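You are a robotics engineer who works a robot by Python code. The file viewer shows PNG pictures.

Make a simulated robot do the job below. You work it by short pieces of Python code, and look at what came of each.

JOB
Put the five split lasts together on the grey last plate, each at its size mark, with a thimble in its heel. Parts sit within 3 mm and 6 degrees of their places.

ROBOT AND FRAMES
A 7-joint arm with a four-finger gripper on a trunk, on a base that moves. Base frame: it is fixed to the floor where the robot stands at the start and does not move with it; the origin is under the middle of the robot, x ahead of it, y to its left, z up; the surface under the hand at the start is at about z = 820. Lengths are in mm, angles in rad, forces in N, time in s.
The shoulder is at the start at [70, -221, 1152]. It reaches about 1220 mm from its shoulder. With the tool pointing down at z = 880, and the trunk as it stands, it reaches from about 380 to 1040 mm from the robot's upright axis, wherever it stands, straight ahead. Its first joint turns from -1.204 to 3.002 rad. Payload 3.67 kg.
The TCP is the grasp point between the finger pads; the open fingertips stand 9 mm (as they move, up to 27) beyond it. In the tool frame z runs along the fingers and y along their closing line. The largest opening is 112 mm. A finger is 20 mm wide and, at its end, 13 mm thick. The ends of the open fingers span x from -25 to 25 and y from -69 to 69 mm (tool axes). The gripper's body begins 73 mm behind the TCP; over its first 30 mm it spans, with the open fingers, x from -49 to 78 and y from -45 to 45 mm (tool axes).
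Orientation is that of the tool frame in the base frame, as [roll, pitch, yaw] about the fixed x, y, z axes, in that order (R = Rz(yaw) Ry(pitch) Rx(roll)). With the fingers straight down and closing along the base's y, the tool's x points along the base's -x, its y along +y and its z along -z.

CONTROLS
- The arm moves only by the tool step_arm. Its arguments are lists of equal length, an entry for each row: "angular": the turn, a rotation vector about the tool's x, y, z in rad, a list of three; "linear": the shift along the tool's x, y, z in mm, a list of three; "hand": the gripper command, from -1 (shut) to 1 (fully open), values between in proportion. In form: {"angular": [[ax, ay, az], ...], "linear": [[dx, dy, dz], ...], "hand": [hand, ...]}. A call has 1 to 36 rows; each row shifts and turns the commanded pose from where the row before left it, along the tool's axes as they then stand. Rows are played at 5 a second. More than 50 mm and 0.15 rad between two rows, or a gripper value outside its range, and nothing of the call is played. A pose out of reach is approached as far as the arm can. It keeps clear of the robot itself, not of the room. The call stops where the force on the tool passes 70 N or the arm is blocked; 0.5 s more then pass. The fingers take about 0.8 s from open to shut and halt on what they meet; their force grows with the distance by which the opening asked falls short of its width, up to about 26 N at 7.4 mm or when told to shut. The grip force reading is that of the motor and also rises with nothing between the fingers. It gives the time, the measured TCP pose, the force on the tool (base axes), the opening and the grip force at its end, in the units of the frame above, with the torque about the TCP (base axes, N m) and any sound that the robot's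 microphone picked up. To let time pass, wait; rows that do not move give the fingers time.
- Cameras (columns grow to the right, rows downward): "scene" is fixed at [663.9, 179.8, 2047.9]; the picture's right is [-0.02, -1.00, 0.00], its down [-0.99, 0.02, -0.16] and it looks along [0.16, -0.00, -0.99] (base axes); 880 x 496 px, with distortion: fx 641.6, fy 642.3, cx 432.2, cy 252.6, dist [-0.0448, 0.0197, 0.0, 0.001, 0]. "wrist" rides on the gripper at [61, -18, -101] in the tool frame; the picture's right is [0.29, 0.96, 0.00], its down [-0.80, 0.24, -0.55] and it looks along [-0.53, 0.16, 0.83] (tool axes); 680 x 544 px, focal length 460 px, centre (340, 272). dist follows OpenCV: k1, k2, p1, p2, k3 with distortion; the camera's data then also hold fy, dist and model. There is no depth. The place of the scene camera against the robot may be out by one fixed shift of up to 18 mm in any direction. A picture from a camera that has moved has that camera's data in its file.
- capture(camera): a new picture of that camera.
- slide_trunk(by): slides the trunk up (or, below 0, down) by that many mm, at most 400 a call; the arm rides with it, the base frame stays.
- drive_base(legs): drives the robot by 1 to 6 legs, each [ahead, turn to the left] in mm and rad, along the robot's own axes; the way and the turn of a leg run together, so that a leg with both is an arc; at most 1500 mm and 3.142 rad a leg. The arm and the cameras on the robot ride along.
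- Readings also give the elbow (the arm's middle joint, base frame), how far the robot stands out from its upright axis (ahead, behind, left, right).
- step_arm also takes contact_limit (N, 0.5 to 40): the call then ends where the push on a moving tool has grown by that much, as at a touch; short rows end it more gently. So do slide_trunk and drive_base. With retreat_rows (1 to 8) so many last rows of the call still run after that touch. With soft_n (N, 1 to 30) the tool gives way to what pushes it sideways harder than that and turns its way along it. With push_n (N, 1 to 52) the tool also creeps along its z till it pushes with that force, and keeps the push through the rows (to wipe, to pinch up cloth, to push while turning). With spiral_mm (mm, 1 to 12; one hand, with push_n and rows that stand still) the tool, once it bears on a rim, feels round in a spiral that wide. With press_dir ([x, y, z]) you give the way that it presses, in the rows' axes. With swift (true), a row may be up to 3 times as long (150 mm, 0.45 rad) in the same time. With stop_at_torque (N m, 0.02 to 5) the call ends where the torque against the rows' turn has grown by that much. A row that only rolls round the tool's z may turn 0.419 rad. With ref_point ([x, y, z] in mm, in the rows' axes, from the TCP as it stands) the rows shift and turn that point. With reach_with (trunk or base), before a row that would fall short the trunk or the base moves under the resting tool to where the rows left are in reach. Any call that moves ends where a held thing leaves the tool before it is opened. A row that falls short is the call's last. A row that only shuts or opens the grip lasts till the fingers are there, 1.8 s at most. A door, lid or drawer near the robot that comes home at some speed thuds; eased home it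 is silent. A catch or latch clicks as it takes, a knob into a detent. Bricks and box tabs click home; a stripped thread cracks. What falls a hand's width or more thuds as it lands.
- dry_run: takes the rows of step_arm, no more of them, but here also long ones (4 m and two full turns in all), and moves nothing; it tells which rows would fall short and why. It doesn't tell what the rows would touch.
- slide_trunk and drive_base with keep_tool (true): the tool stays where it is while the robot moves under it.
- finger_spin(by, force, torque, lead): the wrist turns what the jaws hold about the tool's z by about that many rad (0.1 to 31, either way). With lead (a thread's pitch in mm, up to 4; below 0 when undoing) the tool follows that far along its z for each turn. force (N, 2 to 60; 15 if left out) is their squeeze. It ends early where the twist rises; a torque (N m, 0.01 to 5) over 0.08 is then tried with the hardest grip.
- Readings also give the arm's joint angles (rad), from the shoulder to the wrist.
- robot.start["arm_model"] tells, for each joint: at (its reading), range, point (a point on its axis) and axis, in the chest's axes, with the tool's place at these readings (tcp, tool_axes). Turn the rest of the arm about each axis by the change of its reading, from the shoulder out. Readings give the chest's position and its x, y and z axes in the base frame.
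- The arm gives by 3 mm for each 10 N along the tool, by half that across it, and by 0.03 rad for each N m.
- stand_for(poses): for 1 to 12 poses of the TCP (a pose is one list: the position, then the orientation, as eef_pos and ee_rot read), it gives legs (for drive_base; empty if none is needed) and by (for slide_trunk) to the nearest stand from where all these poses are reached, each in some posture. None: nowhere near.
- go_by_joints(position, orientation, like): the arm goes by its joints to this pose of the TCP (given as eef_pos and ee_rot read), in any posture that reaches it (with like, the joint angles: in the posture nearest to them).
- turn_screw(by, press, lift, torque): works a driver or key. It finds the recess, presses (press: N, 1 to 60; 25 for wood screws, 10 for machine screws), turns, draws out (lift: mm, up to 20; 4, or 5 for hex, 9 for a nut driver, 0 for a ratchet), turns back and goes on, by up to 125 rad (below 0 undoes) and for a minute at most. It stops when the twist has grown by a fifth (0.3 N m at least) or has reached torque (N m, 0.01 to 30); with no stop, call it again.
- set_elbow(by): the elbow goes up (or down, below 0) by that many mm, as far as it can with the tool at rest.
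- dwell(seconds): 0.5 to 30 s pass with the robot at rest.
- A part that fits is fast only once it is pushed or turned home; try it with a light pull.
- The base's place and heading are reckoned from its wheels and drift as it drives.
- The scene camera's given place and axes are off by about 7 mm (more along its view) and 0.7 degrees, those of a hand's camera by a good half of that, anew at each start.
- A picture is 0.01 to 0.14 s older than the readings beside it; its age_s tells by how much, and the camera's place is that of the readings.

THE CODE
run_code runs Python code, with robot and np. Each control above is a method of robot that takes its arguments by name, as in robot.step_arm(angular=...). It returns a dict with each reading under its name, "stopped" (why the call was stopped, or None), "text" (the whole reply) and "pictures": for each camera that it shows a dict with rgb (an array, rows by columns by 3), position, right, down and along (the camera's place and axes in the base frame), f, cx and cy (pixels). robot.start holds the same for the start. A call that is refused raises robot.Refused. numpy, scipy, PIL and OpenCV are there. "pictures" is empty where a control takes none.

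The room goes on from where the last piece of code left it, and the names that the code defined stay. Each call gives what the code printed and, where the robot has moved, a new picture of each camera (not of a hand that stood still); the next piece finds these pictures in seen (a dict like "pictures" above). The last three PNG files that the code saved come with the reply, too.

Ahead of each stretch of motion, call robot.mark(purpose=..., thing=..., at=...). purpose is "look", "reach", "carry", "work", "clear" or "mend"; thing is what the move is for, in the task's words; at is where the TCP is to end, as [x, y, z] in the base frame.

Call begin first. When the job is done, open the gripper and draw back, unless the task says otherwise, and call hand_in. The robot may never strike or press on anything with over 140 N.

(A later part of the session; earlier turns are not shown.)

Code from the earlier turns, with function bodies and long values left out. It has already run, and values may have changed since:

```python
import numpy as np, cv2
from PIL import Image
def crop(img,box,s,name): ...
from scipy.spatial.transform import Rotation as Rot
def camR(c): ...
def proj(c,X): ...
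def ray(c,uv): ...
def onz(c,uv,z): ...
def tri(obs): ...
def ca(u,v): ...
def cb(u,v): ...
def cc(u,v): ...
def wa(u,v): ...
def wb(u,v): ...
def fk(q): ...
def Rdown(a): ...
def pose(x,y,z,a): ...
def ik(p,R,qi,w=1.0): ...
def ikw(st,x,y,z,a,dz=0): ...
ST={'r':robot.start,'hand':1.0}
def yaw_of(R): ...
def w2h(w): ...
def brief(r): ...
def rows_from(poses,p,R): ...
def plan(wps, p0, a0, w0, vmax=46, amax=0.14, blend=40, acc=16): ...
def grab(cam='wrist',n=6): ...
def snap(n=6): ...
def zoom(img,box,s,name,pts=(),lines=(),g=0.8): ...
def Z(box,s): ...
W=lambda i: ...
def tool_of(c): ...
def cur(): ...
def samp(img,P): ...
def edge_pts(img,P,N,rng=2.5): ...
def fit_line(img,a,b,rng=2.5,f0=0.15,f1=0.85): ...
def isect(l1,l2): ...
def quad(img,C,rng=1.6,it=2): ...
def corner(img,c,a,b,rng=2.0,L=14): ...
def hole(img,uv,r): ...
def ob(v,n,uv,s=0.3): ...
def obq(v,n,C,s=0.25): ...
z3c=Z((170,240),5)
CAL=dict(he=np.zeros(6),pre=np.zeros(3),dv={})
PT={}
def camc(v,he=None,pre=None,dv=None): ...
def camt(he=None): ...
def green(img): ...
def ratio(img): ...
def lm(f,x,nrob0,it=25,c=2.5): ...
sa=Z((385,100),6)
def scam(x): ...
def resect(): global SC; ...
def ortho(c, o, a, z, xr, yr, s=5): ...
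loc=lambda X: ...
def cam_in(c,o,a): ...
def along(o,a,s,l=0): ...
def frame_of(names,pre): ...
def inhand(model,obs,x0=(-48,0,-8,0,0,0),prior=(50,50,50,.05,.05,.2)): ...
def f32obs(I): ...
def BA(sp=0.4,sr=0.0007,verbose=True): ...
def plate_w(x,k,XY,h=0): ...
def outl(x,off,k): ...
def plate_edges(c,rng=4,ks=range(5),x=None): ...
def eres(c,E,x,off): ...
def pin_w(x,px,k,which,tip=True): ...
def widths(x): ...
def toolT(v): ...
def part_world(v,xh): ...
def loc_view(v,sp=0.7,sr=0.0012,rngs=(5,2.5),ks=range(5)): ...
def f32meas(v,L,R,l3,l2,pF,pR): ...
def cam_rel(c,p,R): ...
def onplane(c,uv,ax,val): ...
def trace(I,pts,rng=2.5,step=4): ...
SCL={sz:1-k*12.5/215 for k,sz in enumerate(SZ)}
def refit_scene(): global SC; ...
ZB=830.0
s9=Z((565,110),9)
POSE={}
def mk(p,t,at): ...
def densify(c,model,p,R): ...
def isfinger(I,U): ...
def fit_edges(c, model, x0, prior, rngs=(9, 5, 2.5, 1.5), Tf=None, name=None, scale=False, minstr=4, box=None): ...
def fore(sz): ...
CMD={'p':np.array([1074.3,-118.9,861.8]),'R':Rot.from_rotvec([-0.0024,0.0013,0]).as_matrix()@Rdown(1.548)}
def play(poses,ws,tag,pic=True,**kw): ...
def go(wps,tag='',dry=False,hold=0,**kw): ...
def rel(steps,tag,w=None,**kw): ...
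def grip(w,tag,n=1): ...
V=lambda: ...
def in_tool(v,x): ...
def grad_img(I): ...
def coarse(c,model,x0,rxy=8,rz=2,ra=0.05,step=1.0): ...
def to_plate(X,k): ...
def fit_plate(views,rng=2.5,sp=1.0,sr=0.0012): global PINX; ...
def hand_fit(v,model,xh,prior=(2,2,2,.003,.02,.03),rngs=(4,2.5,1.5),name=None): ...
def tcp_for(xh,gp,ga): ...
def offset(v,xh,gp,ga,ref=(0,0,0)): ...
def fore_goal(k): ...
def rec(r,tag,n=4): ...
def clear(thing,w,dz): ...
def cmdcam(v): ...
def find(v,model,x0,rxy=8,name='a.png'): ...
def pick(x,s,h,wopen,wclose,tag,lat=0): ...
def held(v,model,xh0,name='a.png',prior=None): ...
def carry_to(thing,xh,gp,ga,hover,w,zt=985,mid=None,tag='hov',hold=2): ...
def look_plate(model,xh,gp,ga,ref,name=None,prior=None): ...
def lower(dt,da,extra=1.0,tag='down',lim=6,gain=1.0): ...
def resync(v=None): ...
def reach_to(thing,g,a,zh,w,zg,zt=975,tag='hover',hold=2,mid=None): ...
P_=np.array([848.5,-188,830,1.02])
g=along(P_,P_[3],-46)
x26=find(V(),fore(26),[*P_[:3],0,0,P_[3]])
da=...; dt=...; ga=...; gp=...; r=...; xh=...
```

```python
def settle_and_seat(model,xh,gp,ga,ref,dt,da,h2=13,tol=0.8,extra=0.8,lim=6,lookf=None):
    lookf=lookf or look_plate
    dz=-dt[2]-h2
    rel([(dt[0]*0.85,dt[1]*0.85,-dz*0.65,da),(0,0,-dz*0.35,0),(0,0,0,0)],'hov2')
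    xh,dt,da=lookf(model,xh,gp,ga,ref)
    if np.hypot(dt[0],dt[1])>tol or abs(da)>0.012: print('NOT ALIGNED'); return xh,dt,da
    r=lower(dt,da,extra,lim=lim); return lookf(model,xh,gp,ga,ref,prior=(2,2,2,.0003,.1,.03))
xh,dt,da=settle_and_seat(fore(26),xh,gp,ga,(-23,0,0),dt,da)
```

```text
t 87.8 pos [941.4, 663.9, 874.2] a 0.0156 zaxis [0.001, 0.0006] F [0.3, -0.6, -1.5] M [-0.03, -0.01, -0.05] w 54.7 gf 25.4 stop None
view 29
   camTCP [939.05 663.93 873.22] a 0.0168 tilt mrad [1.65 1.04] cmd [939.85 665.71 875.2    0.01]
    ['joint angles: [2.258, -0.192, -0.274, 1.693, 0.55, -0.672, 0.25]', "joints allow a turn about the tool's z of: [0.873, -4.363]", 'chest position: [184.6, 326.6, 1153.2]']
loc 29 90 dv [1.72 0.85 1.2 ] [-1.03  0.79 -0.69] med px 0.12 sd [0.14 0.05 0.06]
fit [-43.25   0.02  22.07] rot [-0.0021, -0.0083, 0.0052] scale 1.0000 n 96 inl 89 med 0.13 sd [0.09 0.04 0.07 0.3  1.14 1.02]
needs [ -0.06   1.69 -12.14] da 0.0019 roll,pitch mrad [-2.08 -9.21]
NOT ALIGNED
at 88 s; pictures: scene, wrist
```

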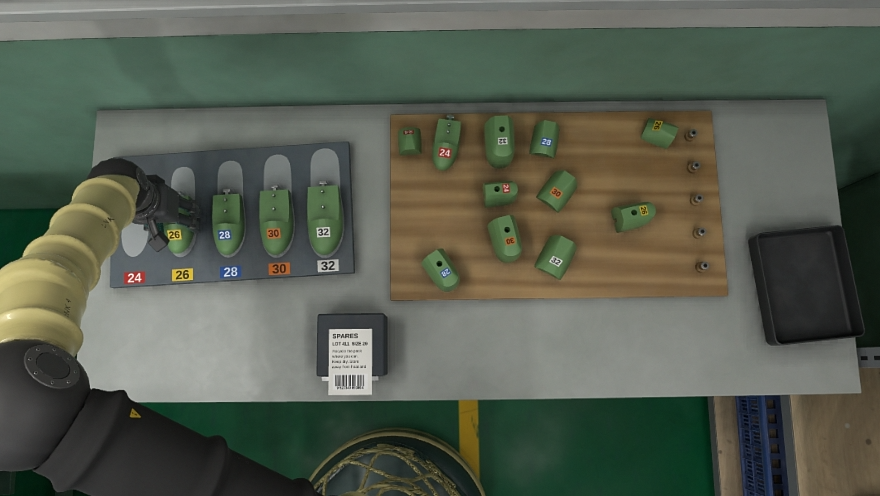

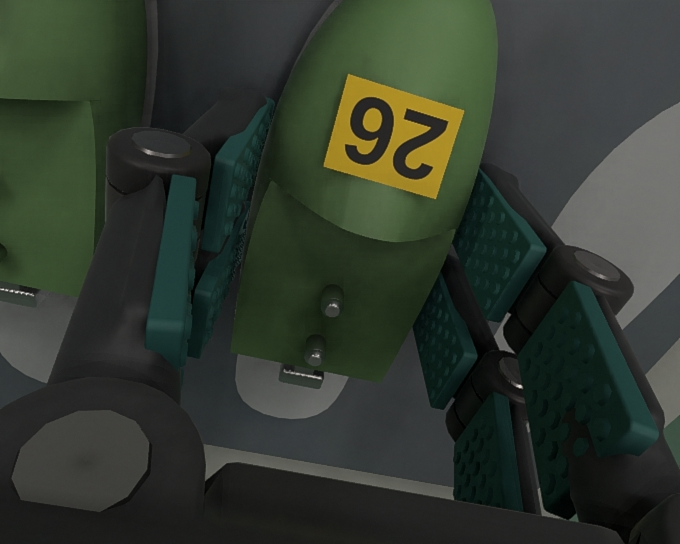

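```python
rel([(0,1.2,0,0.001),(0,0,0,0),(0,0,0,0)],'hov3')
xh,dt,da=look_plate(fore(26),xh,gp,ga,(-23,0,0))
if np.hypot(dt[0],dt[1])<0.8:
    r=lower(dt,da,0.8,gain=0.6); xh,dt,da=look_plate(fore(26),xh,gp,ga,(-23,0,0),prior=(2,2,2,.0003,.1,.03))
```

```text
t 88.5 pos [940.8, 665.4, 873.6] a 0.0156 zaxis [0.003, 0.0006] F [0.5, 0.8, -0.9] M [0.02, -0.02, 0.01] w 54.7 gf 25.8 stop None
view 30
   camTCP [939.63 663.76 873.33] a 0.0177 tilt mrad [ 0.6  -0.13] cmd [939.85 666.91 875.2    0.01]
    ['mean force: [-0.16, 0.26, -1.7]', 'joint angles: [2.258, -0.194, -0.274, 1.693, 0.55, -0.672, 0.251]', "joints allow a turn about the tool's z of: [0.873, -4.363]", 'chest position: [184.6, 326.5, 1153.2]']
loc 30 95 dv [0.51 1.91 1.35] [-0.63  0.2  -1.26] med px 0.12 sd [0.15 0.05 0.07]
fit [-43.26   0.02  22.07] rot [-0.0021, -0.0085, 0.0052] scale 1.0000 n 96 inl 90 med 0.12 sd [0.09 0.04 0.07 0.3  1.13 1.02]
needs [  0.57   0.8  -12.39] da 0.0017 roll,pitch mrad [-2.88 -8.89]
at 89 s; pictures: scene, wrist
```

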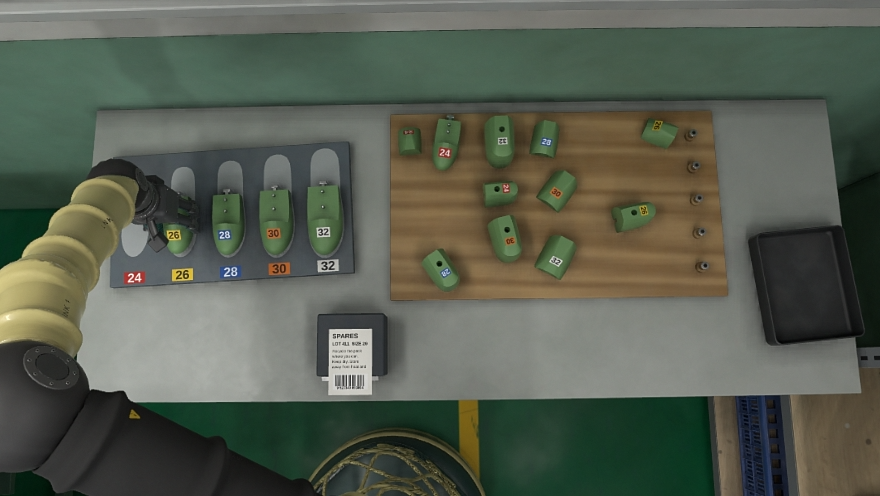

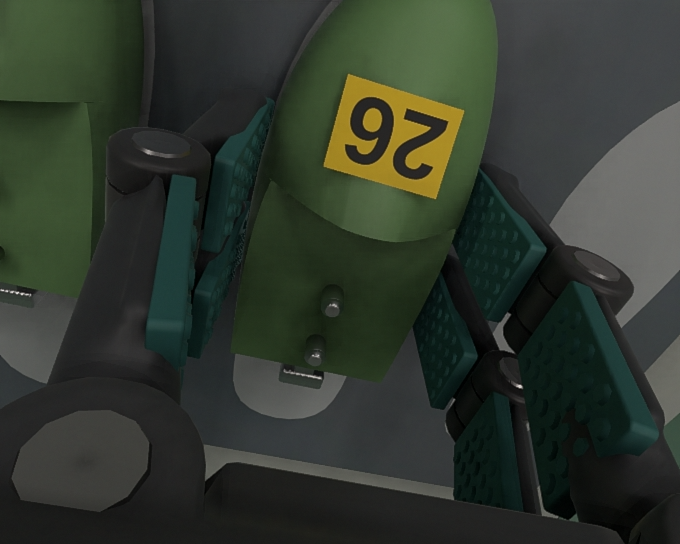

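```python
r=lower(dt,da,0.8,gain=0.8); xh,dt,da=look_plate(fore(26),xh,gp,ga,(-23,0,0),prior=(2,2,2,.0003,.1,.03))
```

```text
t 89.9 pos [940.3, 664.5, 863.0] a 0.0156 zaxis [0.001, 0.0006] F [-1.4, -0.2, -0.4] M [-0.03, 0.05, -0.02] w 54.7 gf 25.7 stop None
view 31
   camTCP [941.01 664.56 862.46] a 0.0149 tilt mrad [-0.15 -1.42] cmd [940.3  667.52 862.     0.01]
    ['joint angles: [2.239, -0.188, -0.271, 1.686, 0.552, -0.661, 0.251]', "joints allow a turn about the tool's z of: [1.047, -4.363]", 'chest position: [184.5, 326.6, 1153.2]']
loc 31 98 dv [-0.42  2.12  0.57] [-0.14  0.13  0.89] med px 0.10 sd [0.14 0.04 0.07]
fit [-43.23  -0.01  22.04] rot [-0.0021, -0.0083, 0.0049] scale 1.0000 n 96 inl 88 med 0.12 sd [0.09 0.04 0.07 0.3  1.13 1.02]
needs [ 0.17 -0.15 -0.75] da 0.0026 roll,pitch mrad [-3.68 -7.99]
at 90 s; pictures: scene, wrist
```

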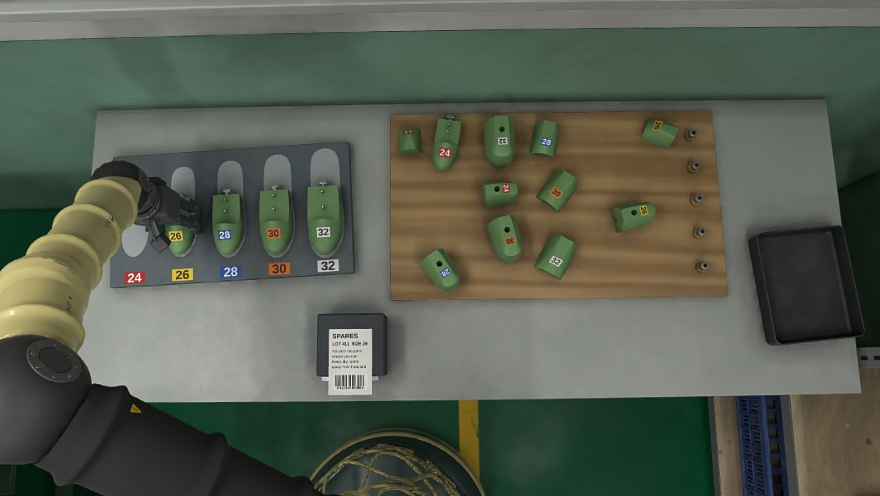

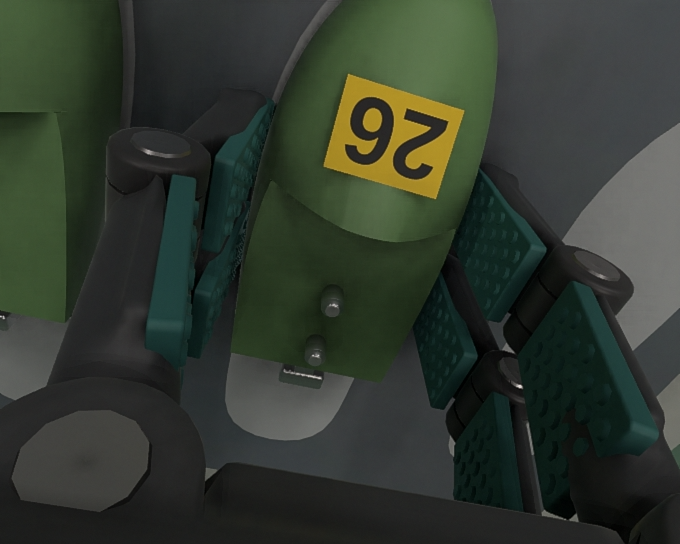

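```python
clear('forepart of last 26',67,40)
P_=np.array([1122.9,140.9,830,-0.14]); g=along(P_,P_[3],-42)
r=reach_to('forepart of last 24',g,P_[3],925,62,853,zt=955)
x24=find(V(),fore(24),[*P_[:3],0,0,P_[3]])
```

```text
t 91.2 pos [940.5, 666.9, 901.0] a 0.0156 zaxis [0.001, 0.0006] F [1.3, 0.1, 0.4] M [0.0, -0.02, 0.01] w 67.1 gf 0.1 stop None
    ['joint angles: [2.295, -0.201, -0.279, 1.693, 0.534, -0.71, 0.265]', "joints allow a turn about the tool's z of: [0.698, -4.363]", 'chest position: [184.4, 326.6, 1153.1]']
t 94.8 pos [1083.8, 144.7, 927.0] a -0.1366 zaxis [-0.0015, -0.0034] F [0.3, 0.2, -0.3] M [0.03, 0.01, 0.02] w 62.6 gf 0.1 stop None
view 33
   camTCP [1081.78  144.25  925.77] a -0.1350 tilt mrad [-3.23 -2.7 ] cmd [1081.31  146.76  925.     -0.14]
    ['mean force: [0.12, 0.25, -0.48]', 'joint angles: [2.48, 0.426, -0.763, 1.742, 0.302, -0.672, -0.195]', "joints allow a turn about the tool's z of: [3.84, -3.665]", 'chest position: [184.1, 326.8, 1153.1]']
coarse [ 0.06 -2.    4.    0.   -0.03]
fit [1120.84  144.63  829.82] rot [-0.0, 0.0019, -0.1825] scale 1.0000 n 95 inl 94 med 0.11 sd [0.11 0.06 0.17 0.5  1.6  1.64]
at 95 s; pictures: scene, wrist, a.png
```

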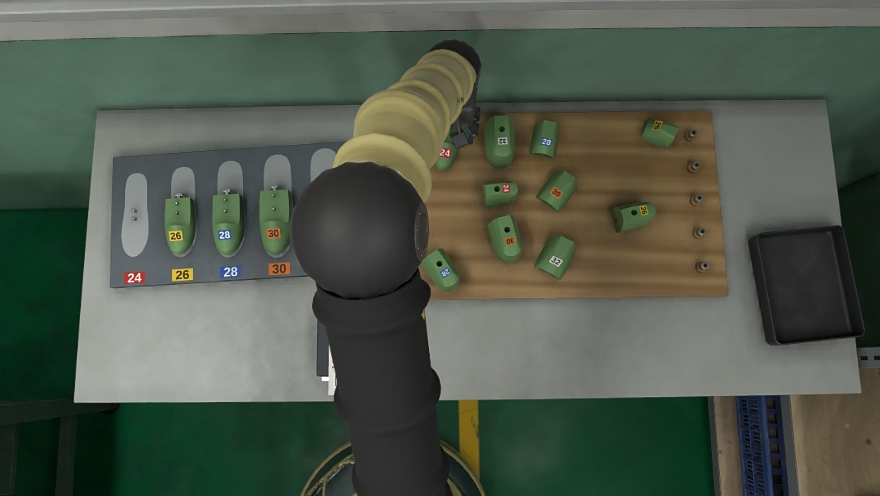

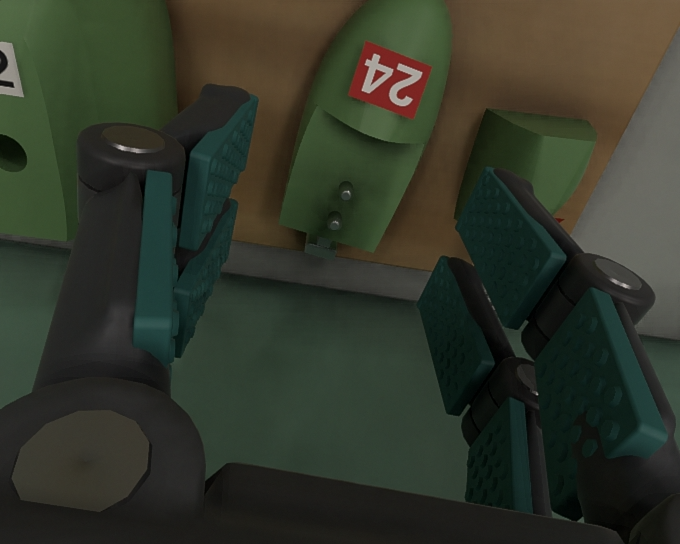

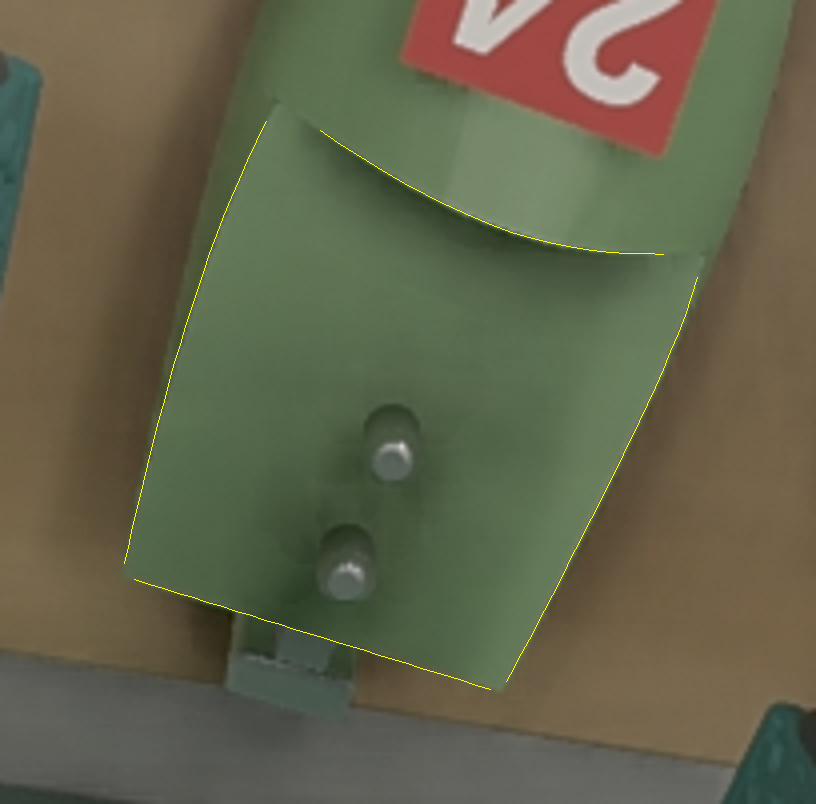

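```python
zoom(W(33)['rgb'],(440,95,620,245),6,'a.png',g=0.6)
X=onz(camc(33),[(486,109),(589,121),(456,218)],830); Rz=Rot.from_euler('z',x24[5]).as_matrix(); print((X-x24[:3])@Rz)
X=onz(camc(33),[(178,90),(170,20)],836); print((X-x24[:3])@Rz)
```

```text
[[-68.33  46.12   0.18]
 [-78.41  89.33   0.18]
 [-19.12  57.77   0.18]]
[[-35.21 -73.81   6.18]
 [-58.65 -80.18   6.18]]
at 95 s; pictures: a.png
```

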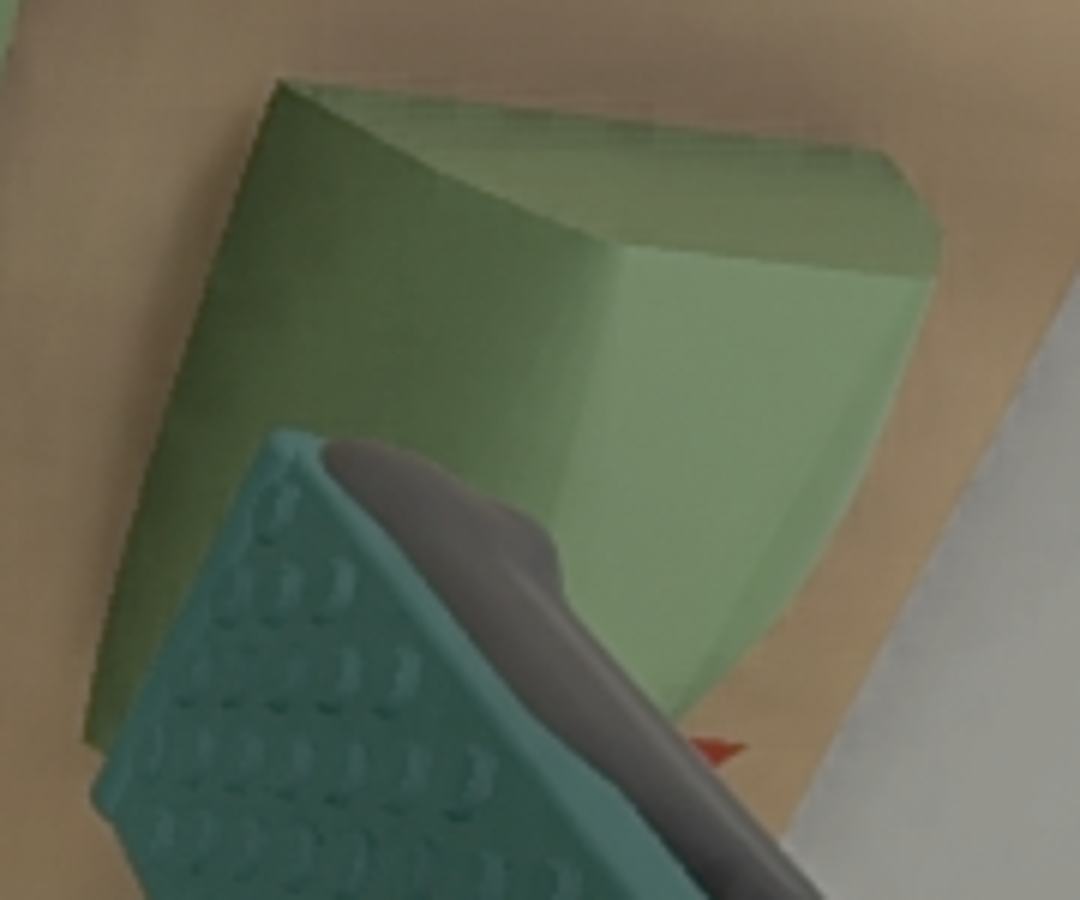

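```python
r=pick(x24,-38,23.8,61,38,'f24 closed'); xh=held(V(),fore(24),np.array([-38,0,23.8,0,0,0]),name='b.png')
if 47<r['grip_width']<54 and not r['stopped']:
    gp,ga=fore_goal(4)
    r=carry_to('forepart of last 24',xh,gp,ga,19,38,zt=950)
    xh,dt,da=look_plate(fore(24),xh,gp,ga,(-21,0,0),'a.png')
```

```text
t 96.9 pos [1086.9, 152.1, 854.4] a -0.1816 zaxis [0.0001, 0.0006] F [-2.1, -0.4, 7.1] M [0.04, 0.09, 0.06] w 50.6 gf 26.0 stop None
view 34
   camTCP [1085.78  152.    853.49] a -0.1807 tilt mrad [-0.14 -0.38] cmd [1083.48  151.52  853.62   -0.18]
    ['mean force: [-0.76, -0.13, 5.34]', 'joint angles: [2.381, 0.489, -0.693, 1.723, 0.333, -0.579, -0.164]', "joints allow a turn about the tool's z of: [3.665, -3.84]", 'chest position: [183.6, 327.0, 1153.1]']
coarse [ 0.06 -1.    0.    2.    0.  ]
fit [-37.64  -0.82  22.41] rot [-0.002, -0.0008, -0.0103] scale 1.0000 n 96 inl 90 med 0.15 sd [0.09 0.04 0.07 0.3  1.26 1.1 ]
t 101.4 pos [942.6, 757.0, 881.0] a 0.0366 zaxis [0.001, -0.0006] F [0.4, 0.7, -1.3] M [0.01, 0.02, 0.01] w 50.6 gf 26.2 stop None
view 35
   camTCP [941.04 757.16 880.78] a 0.0372 tilt mrad [-0.32  0.01] cmd [942.65 760.09 881.63   0.03]
    ['mean force: [0.07, -0.24, -1.4]', 'joint angles: [2.208, -0.208, -0.195, 1.503, 0.414, -0.763, 0.45]', "joints allow a turn about the tool's z of: [1.047, -4.363]", 'chest position: [184.4, 326.4, 1152.7]']
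loc 35 61 dv [2.07 1.44 1.48] [-0.38 -0.14 -0.3 ] med px 0.11 sd [0.21 0.06 0.19]
fit [-37.6   -0.87  22.38] rot [-0.002, 0.0001, -0.0108] scale 1.0000 n 95 inl 89 med 0.14 sd [0.09 0.04 0.07 0.3  1.26 1.13]
needs [ -0.43   1.48 -19.66] da -0.0028 roll,pitch mrad [-2.33  0.28]
at 101 s; pictures: scene, wrist, b.png, a.png
```

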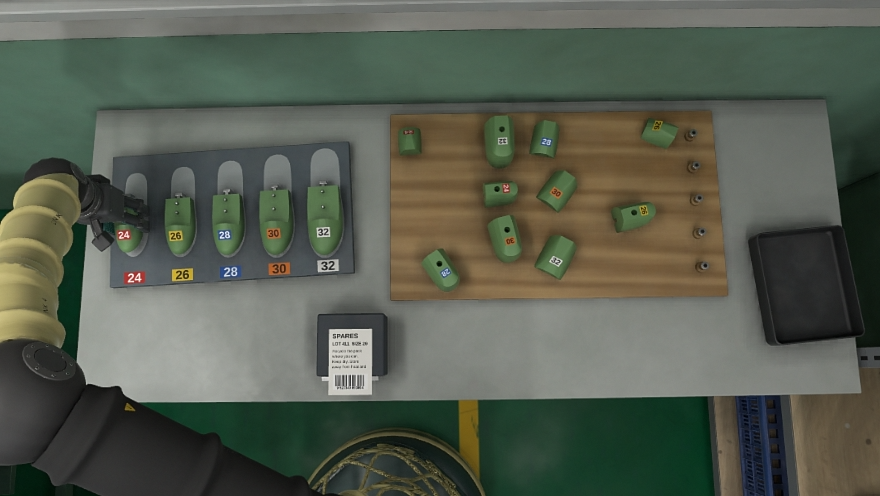

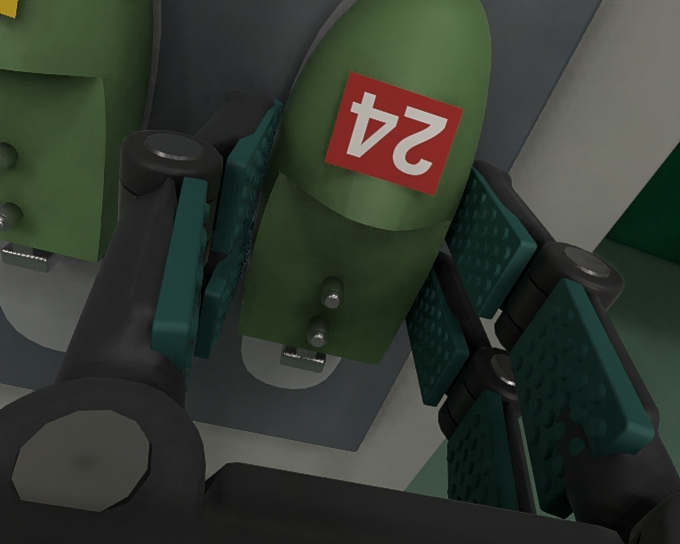

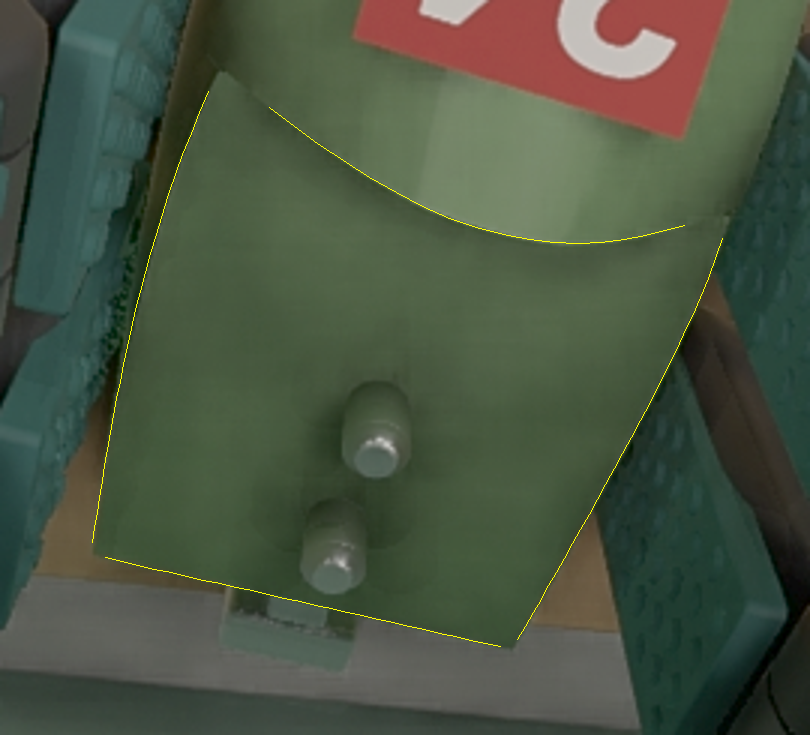

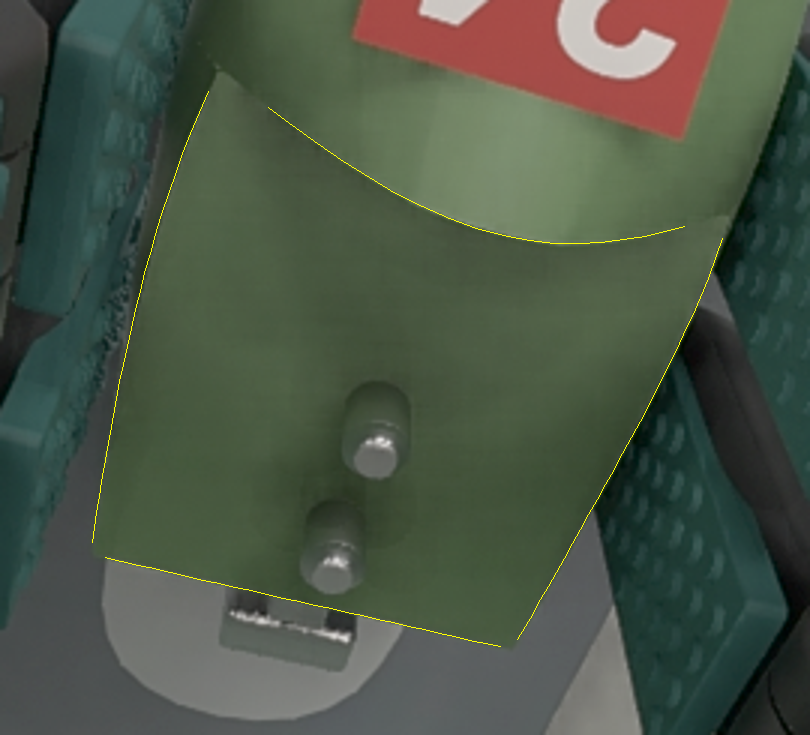

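```python
xh,dt,da=settle_and_seat(fore(24),xh,gp,ga,(-21,0,0),dt,da,tol=1.0)
```

```text
t 102.1 pos [943.5, 760.8, 873.2] a 0.0366 zaxis [0.001, -0.0006] F [0.1, -0.2, -0.7] M [-0.02, 0.0, 0.01] w 50.6 gf 26.2 stop None
view 36
   camTCP [943.05 760.57 874.11] a 0.0381 tilt mrad [-1.06 -1.42] cmd [942.29 761.38 874.98   0.03]
    ['joint angles: [2.196, -0.209, -0.195, 1.494, 0.414, -0.757, 0.452]', "joints allow a turn about the tool's z of: [1.047, -4.363]", 'chest position: [184.6, 326.4, 1152.7]']
loc 36 67 dv [0.38 0.52 1.04] [ 0.25 -0.17 -0.91] med px 0.13 sd [0.2  0.06 0.16]
fit [-37.48  -0.97  22.26] rot [-0.002, 0.0011, -0.0124] scale 1.0000 n 96 inl 85 med 0.16 sd [0.09 0.05 0.08 0.3  1.27 1.18]
needs [ -0.61  -0.93 -12.67] da -0.0015 roll,pitch mrad [-3.12  2.03]
NOT ALIGNED
at 102 s; pictures: scene, wrist
```

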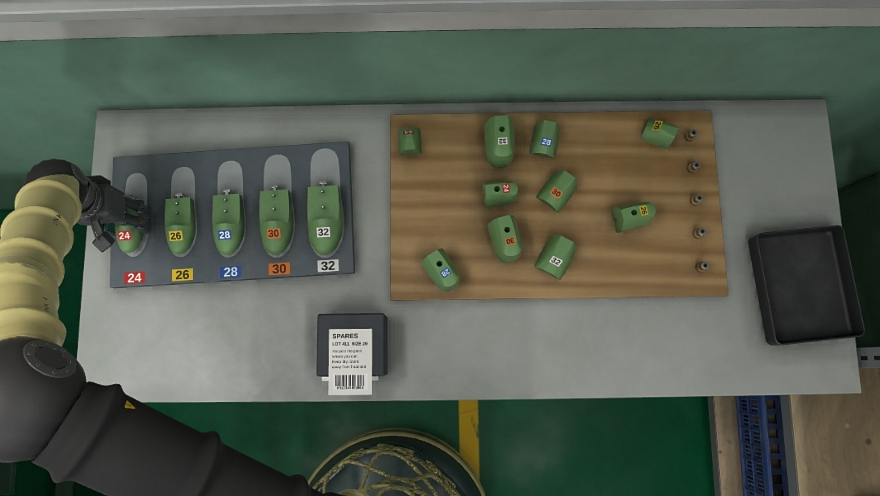

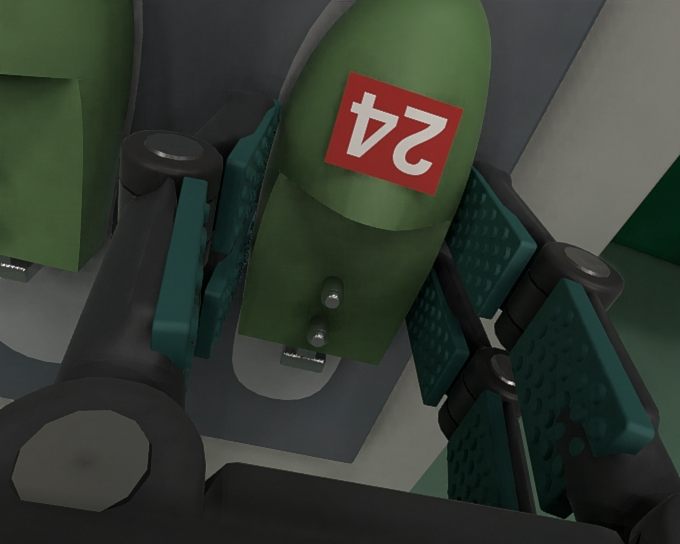

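```python
r=lower(dt,da,0.8,gain=0.8); xh,dt,da=look_plate(fore(24),xh,gp,ga,(-21,0,0),prior=(2,2,2,.0003,.1,.03))
```

```text
t 103.9 pos [942.9, 758.8, 861.7] a 0.0366 zaxis [0.001, -0.0006] F [-1.7, -1.0, 0.5] M [-0.01, 0.02, -0.05] w 50.6 gf 26.0 stop stopped in row 5: the force on the tool changed by as much as was asked; the commanded pose now lies on the row's line, as far along as the tool got
view 37
   camTCP [942.96 758.   862.86] a 0.0372 tilt mrad [-0.17 -1.55] cmd [941.8  760.66 861.51   0.03]
    ['joint angles: [2.18, -0.206, -0.194, 1.494, 0.415, -0.742, 0.452]', "joints allow a turn about the tool's z of: [1.222, -4.363]", 'chest position: [184.2, 326.2, 1152.7]']
loc 37 81 dv [-0.44  2.11  0.45] [ 0.56 -0.16 -0.88] med px 0.14 sd [0.14 0.05 0.11]
fit [-37.56  -0.89  22.31] rot [-0.002, -0.0, -0.0112] scale 1.0000 n 94 inl 87 med 0.12 sd [0.09 0.04 0.07 0.3  1.26 1.16]
needs [ 0.2   0.   -0.77] da -0.0018 roll,pitch mrad [-2.95  0.03]
at 104 s; pictures: scene, wrist
```

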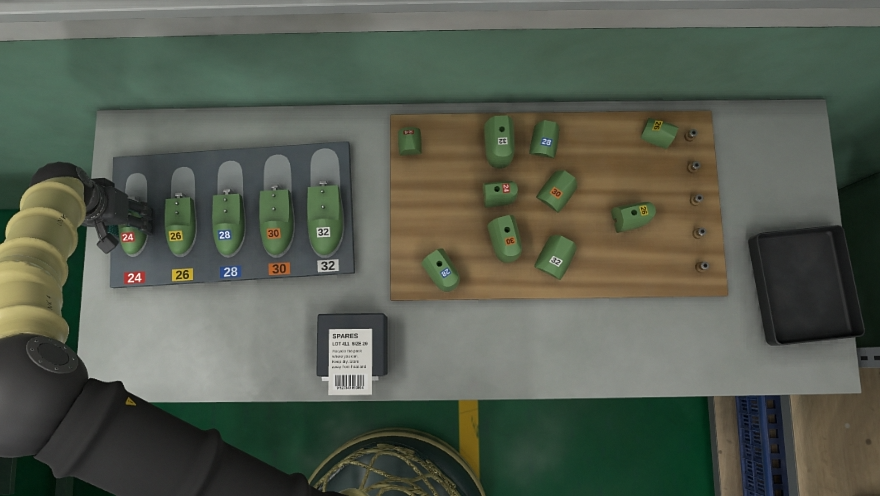

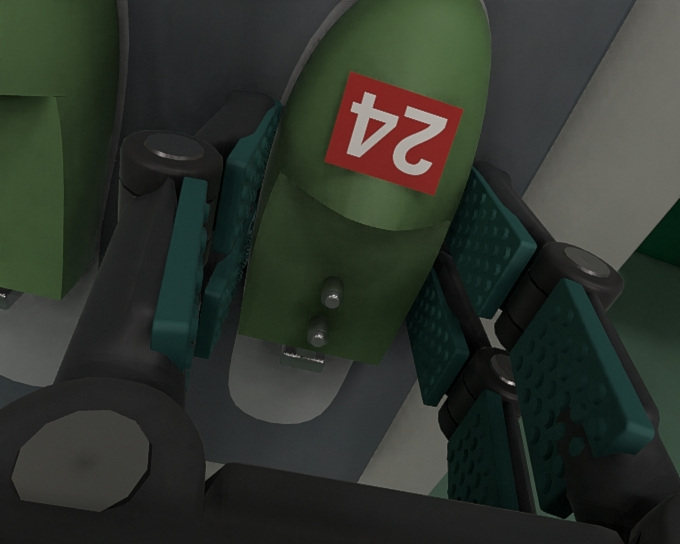

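```python
HH=72.0
Snow=dict(SC,rgb=grab('scene',3)['rgb'])
for n,sz,A,B,hl,r_ in (('h24',24,sa(604,500),sa(607,560),sa(672,534),2.8),('h26',26,s9(507,903),s9(528,988),s9(622,922),2.8),('h28',28,sa(318,900),sa(262,935),sa(326,983),2.8),('h30',30,sa(745,688),sa(677,708),sa(733,778),2.8),('h32',32,sa(738,93),sa(655,98),sa(702,175),2.8)):
    z=ZB+HH*SCL[sz]; X=onz(SC,[A,B],z); Hc=onz(SC,[hole(Snow['rgb'],hl,r_)],z)[0]; H0=onz(SC,[hole(SC['rgb'],hl,r_)],z)[0]; m=X.mean(0); d=Hc-m
    POSE[n]=np.r_[m[:2],ZB,np.arctan2(d[1],d[0])]; print(n,POSE[n],Hc,np.linalg.norm(d),np.linalg.norm(X[0]-X[1]),'moved',Hc-H0)
print([ (n,PT[n]) for n in ('h24tl','h24tr','h24hole','h28tl','h28tr','h28hole','h30tl','h30tr','h30hole','h32hole')])
clear('forepart of last 24',62,38)
P_=np.array([971.7,81.3,830,-1.55]); g=along(P_,P_[3],27)
r=reach_to('heel of last 24',g,P_[3],928,58,862,zt=965)
zoom(W(V())['rgb'],(200,0,500,330),3,'a.png',g=0.6)
```

```text
h24 [973.86  80.69 830.    -1.67] [971.83  60.35 885.26] 20.443721629661727 19.170799951978218 moved [-0.07  0.11  0.  ]
h26 [ 912.9  -166.91  830.     -1.39] [ 916.82 -188.62  889.44] 22.05979453282101 18.08074958805473 moved [0.05 0.01 0.  ]
h28 [854.63 182.41 830.    -2.68] [834.36 172.32 893.63] 22.637169658470498 19.997406971748898 moved [-0.02  0.03  0.  ]
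h30 [916.63  52.34 830.    -2.94] [891.58  47.22 897.81] 25.57144870230702 21.636081196480585 moved [0.03 0.04 0.  ]
h32 [1107.75   46.82  830.     -3.14] [1081.76   46.77  902.  ] 25.986723721556544 25.90282606513834 moved [0.07 0.02 0.  ]
[('h24tl', array([961.43,  81.28, 885.54])), ('h24tr', array([980.15,  81.7 , 885.18])), ('h24hole', array([971.17,  60.48, 885.63])), ('h28tl', array([849.54, 194.06, 893.7 ])), ('h28tr', array([860.29, 176.46, 894.56])), ('h28hole', array([834.36, 172.59, 894.61])), ('h30tl', array([914.06,  63.33, 898.43])), ('h30tr', array([918.57,  41.87, 897.65])), ('h30hole', array([891.25,  47.43, 898.08])), ('h32hole', array([1081.98,   46.4 ,  900.95]))]
t 105.2 pos [941.7, 759.2, 898.2] a 0.0296 zaxis [0.0, -0.0006] F [0.1, 0.1, 0.4] M [-0.02, 0.01, 0.0] w 62.3 gf 0.1 stop None
    ['joint angles: [2.232, -0.213, -0.195, 1.506, 0.408, -0.782, 0.464]', "joints allow a turn about the tool's z of: [0.873, -4.363]", 'chest position: [184.4, 326.3, 1152.7]']
t 109.9 pos [974.5, 53.5, 925.8] a -1.5456 zaxis [0.0035, 0.0021] F [-0.3, 0.0, -0.3] M [0.0, 0.01, 0.01] w 58.3 gf 0.0 stop None
view 39
   camTCP [972.93  53.93 926.81] a -1.5464 tilt mrad [2.46 0.62] cmd [972.26  54.31 928.    -1.55]
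    ['mean force: [0.17, -0.31, -0.34]', 'joint angles: [2.513, 0.367, -1.0, 1.988, 0.637, -0.609, 0.742]', "joints allow a turn about the tool's z of: [2.618, -4.712]", 'chest position: [184.7, 326.0, 1152.6]']
at 110 s; pictures: scene, wrist, a.png
```

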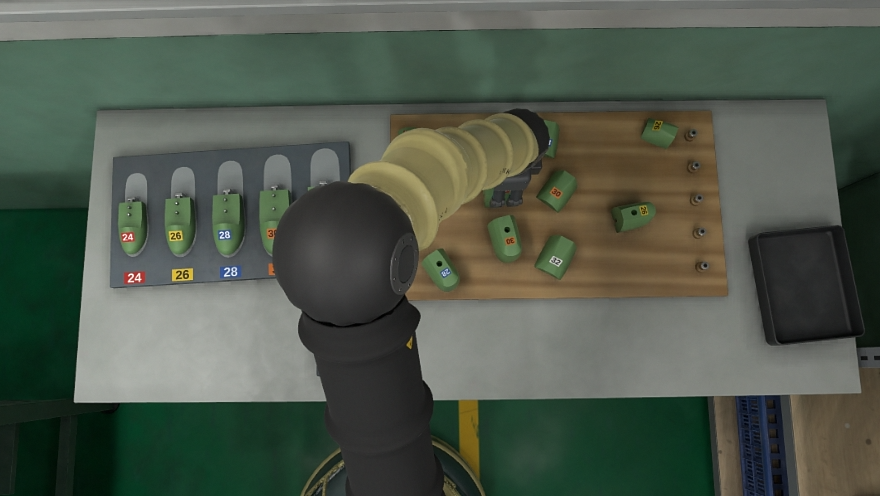

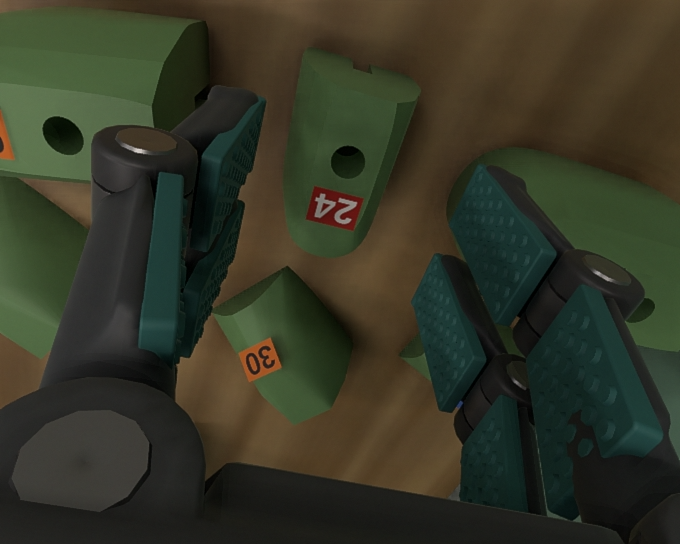

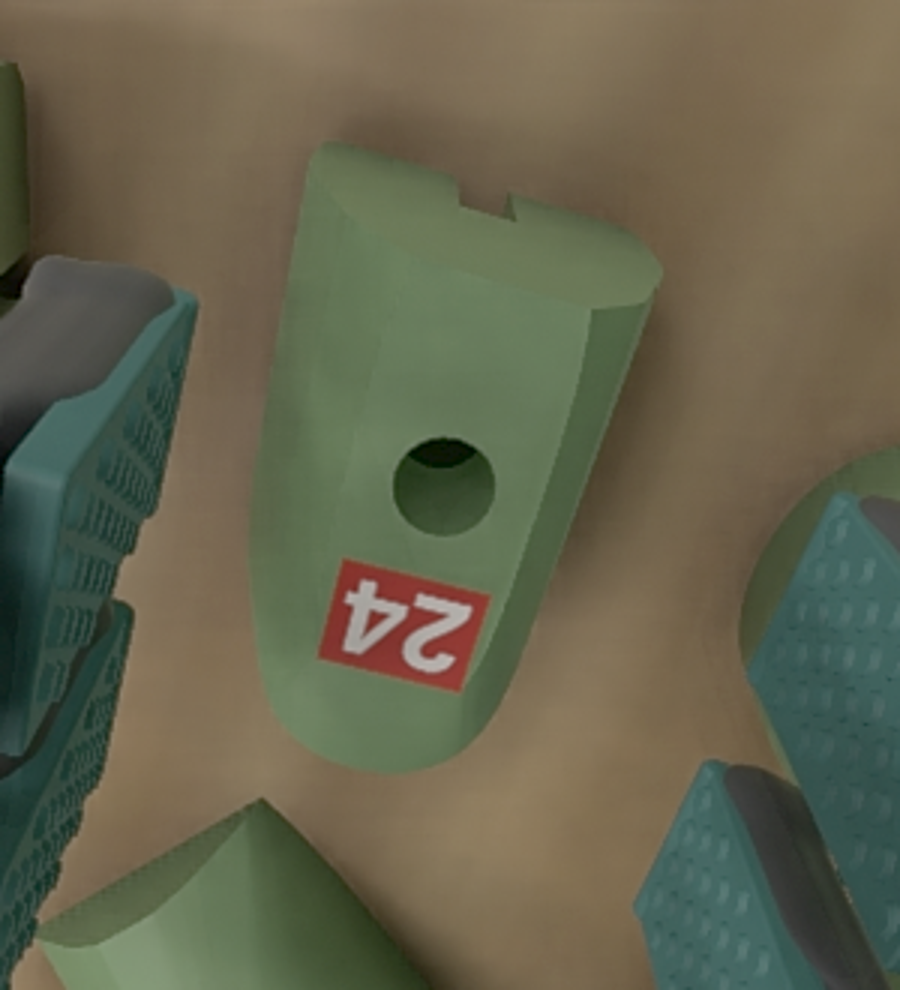

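```python
zz=Z((200,0),3); I=W(39)['rgb']; c=cmdcam(39)
def circ_fit(I,uv,r,n=48,rng=2.5):
    t=np.linspace(0,2*np.pi,n,endpoint=False); N=np.c_[np.cos(t),np.sin(t)]; Q,g=edge_pts(I,np.array(uv)+r*N,N,rng); return Q
Q=circ_fit(I,zz(444,486),16.6); ob(39,'h24hole',cv2.fitEllipse(Q.astype(np.float32))[0],.3)
lab=[zz(342,558),zz(491,596),zz(463,693),zz(318,658)]
for i in range(4): ob(39,'h24lab%d'%i,lab[i],.4)
ob(39,'h24s1',zz(459,205),.4); ob(39,'h24s2',zz(516,222),.4); ob(39,'h24tr',zz(591,310),.4)
ob(39,'h24b1',zz(457,177),.4); ob(39,'h24b2',zz(513,193),.4); ob(3,'h24b1',z3c(476,484),.7); ob(3,'h24b2',z3c(527,511),.5)
ob(39,'h30hole',hole(I,(63,135),19),.5)
keep=dict(CAL); keep['dv']=dict(CAL['dv']); keepPT=dict(PT)
BA(sp=1.0,sr=0.001)
newcal=dict(CAL); 
m=(PT['h24s1']+PT['h24s2']+PT['h24b1']+PT['h24b2'])/4; d=PT['h24hole']-m; a=np.arctan2(d[1],d[0]); Rz=Rot.from_euler('z',a).as_matrix(); m[2]=(PT['h24b1'][2]+PT['h24b2'][2])/2; print(m,a)
for n in PT:
    if n.startswith('h24'): print(n,Rz.T@(PT[n]-m))
X=(onz(camc(39),Q,PT['h24hole'][2])-m)@Rz; print('hole r',np.linalg.norm(X[:,:2]-X[:,:2].mean(0),axis=1).mean())
a_=zoom(W(12)['rgb'],(295,235,370,290),8,None,g=1); b_=zoom(W(13)['rgb'],(570,165,680,245),6,None,g=0.7); c_=zoom(W(1)['rgb'],(60,320,135,370),8,None,g=.7); d_=zoom(W(8)['rgb'],(260,400,340,460),8,None,g=.7)
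im=Image.new('RGB',(1300,980)); im.paste(a_,(0,0)); im.paste(b_,(620,0)); im.paste(c_,(0,500)); im.paste(d_,(620,500)); im.save('a.png')
```

```text
he [-3.83 -1.57  0.  ] [-2.39 -2.81 -0.29] sd [0.42 0.41 0.1 ] [2.45 2.05 1.53] pre [ 3.14 -4.88] -7.862910225414687 fing [[55.89, 3.39], [44.21, 12.7]] [-0.05 -0.11] rms 0.48847966597066156
0 dv [0.08 0.23 0.09] [ 0.21 -0.01  0.38] rms px 0.40 [('f24lab3', 1.0)]
1 dv [-0.07 -0.25 -0.78] [-0.15  0.51 -0.32] rms px 0.28 []
2 dv [-0.69  0.7   0.37] [ 0.25 -0.21 -0.24] rms px 0.34 []
3 dv [-0.63 -0.57 -0.72] [-0.06 -0.1  -0.36] rms px 0.38 []
4 dv [ 0.54 -0.77  0.78] [0.09 0.04 0.17] rms px 0.13 []
6 dv [0.63 0.95 0.87] [-0.2  -0.24  0.57] rms px 0.27 []
39 dv [ 0.15 -0.29 -0.61] [-0.06  0.12 -0.13] rms px 0.26 []
[969.79  82.77 833.01] -1.5328897681751783
h24hole [21.46  0.   53.49]
h24lab0 [31.96 -8.28 53.95]
h24lab1 [32.06  8.65 53.73]
h24lab2 [44.74  9.25 53.41]
h24lab3 [44.43 -7.94 53.7 ]
h24tl [ 0.31 -9.06 53.57]
h24tr [ 0.09  8.91 53.86]
h24s1 [ 0.04 -3.74 19.44]
h24s2 [ 0.02  3.32 19.1 ]
h24b1 [ 0.06 -3.54 -0.05]
h24b2 [-0.11  3.96  0.05]
hole r 5.415017200182388
at 110 s; pictures: a.png
```

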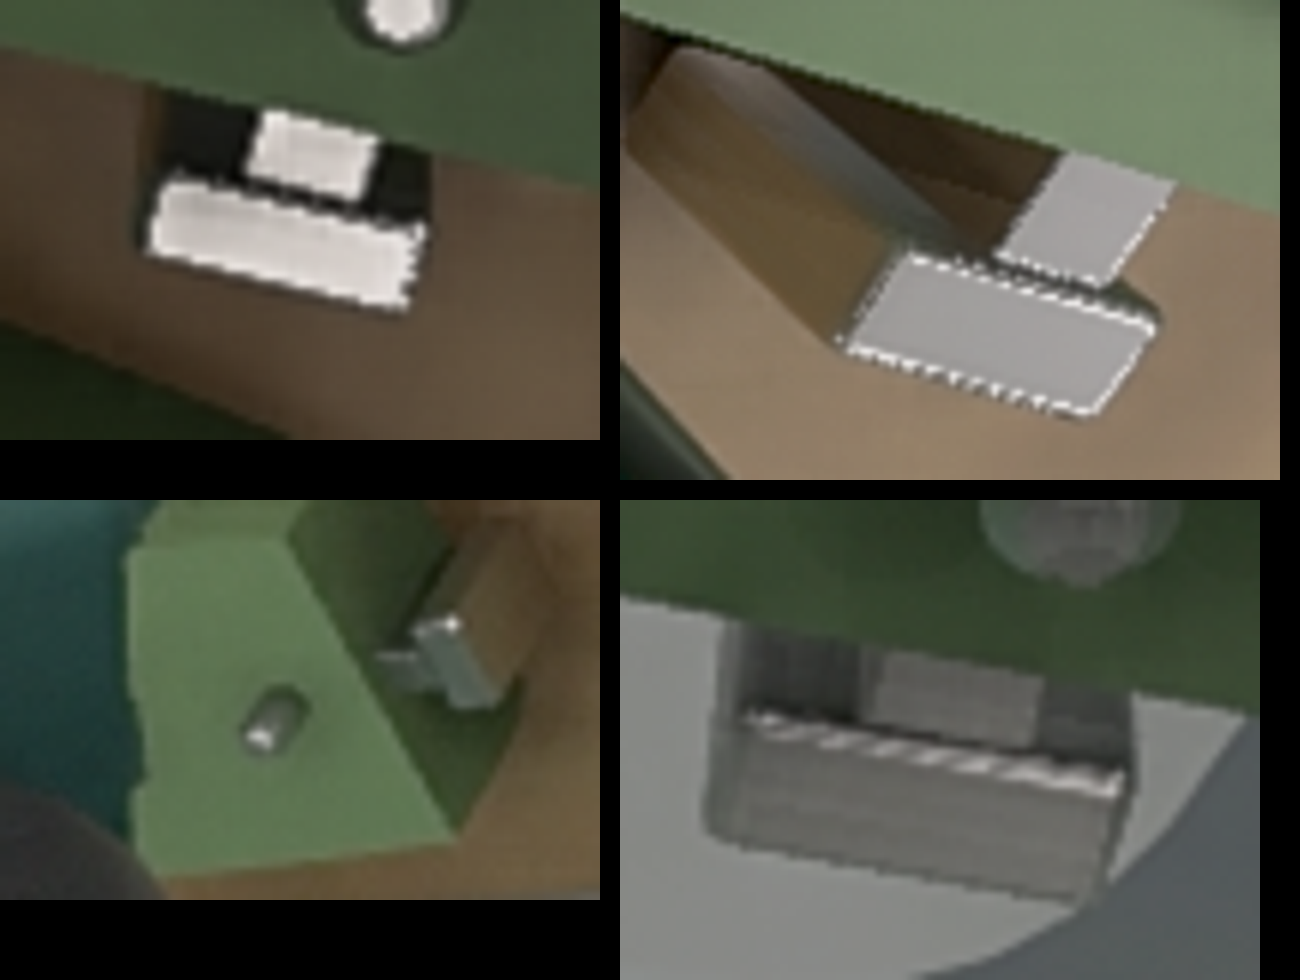

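```python
CAL.update(keep); PT.update(keepPT)
ct=camt()
print('knuckle cap',onplane(ct,[(143,140),(93,150),(195,160),(143,125),(212,88),(252,95),(265,99)],0,26))
print('right knuckle',onplane(ct,[(606,270),(642,300),(580,252)],0,26))
def circle(cx,cy,z,r,n=24):
    t=np.linspace(0,2*np.pi,n); return np.c_[cx+r*np.cos(t),cy+r*np.sin(t),np.full(n,z)]
def seg(a,b,n): return np.linspace(np.array(a,float),np.array(b,float),n)
def heel(sz,lab=None):
    s=SCL[sz]; H=HH*s
    m=[seg((0,-19*s,0.3),(0,-5,0.3),10),seg((0,5,0.3),(0,19*s,0.3),10),seg((0,-2.6,21),(0,2.6,21),6),seg((0,-3.6,4),(0,-3.6,17),4),circle(27.5*s,0,H,5.45),seg((2,11.7*s,H),(25*s,11.7*s,H),8)]
    if lab is not None:
        for i in range(4): A,B=lab[i],lab[(i+1)%4]; m.append(seg(A+(B-A)*.15,A+(B-A)*.85,8))
    return m
c=cmdcam(39); xh24=fit_edges(c,heel(24),np.array([970.5,82,830,0,0,-1.54]),[3,3,1.5,.0005,.002,.05],rngs=(6,3,1.5),name='a.png')
def local(x,X): return (np.atleast_2d(X)-x[:3])@Rot.from_euler('xyz',x[3:6]).as_matrix()
def label_of(c,x,sz,uv):
    L=local(x,onz(c,uv,x[2]+HH*SCL[sz]+0.2)); print('label',L[:,:2].round(1).tolist()); return L
lab24=label_of(c,xh24,24,lab)
print('h30 face',local(xh24,onz(c,[(207,22),(209,85)],xh24[2]+3)),local(xh24,onz(c,[(153,103),(153,135)],xh24[2]+67.8)))
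print('h32 rear',local(xh24,onz(c,[(447,205),(455,175),(475,155)],xh24[2]+15)))
```

```text
knuckle cap [[ 26.   -42.46 -29.86]
 [ 26.   -46.51 -37.89]
 [ 26.   -33.89 -31.93]
 [ 26.   -44.53 -23.88]
 [ 26.   -40.6    8.84]
 [ 26.   -32.09  12.95]
 [ 26.   -28.96  12.91]]
right knuckle [[ 26.    40.68 -30.52]
 [ 26.    43.24 -38.64]
 [ 26.    37.66 -25.58]]
fit [968.97  83.25 834.11] rot [-0.0, 0.0017, -1.5272] scale 1.0000 n 59 inl 54 med 0.21 sd [0.08 0.07 0.39 0.49 1.61 3.05]
label [[31.6, -8.4], [31.6, 8.4], [44.0, 8.9], [44.0, -8.2]]
h30 face [[  2.18 -58.4    3.  ]
 [ 24.   -55.13   3.04]] [[ 14.91 -56.01  67.82]
 [ 23.66 -55.56  67.84]]
h32 rear [[42.27 51.19 15.07]
 [28.79 49.02 15.05]
 [18.77 53.35 15.03]]
at 110 s; pictures: a.png
```

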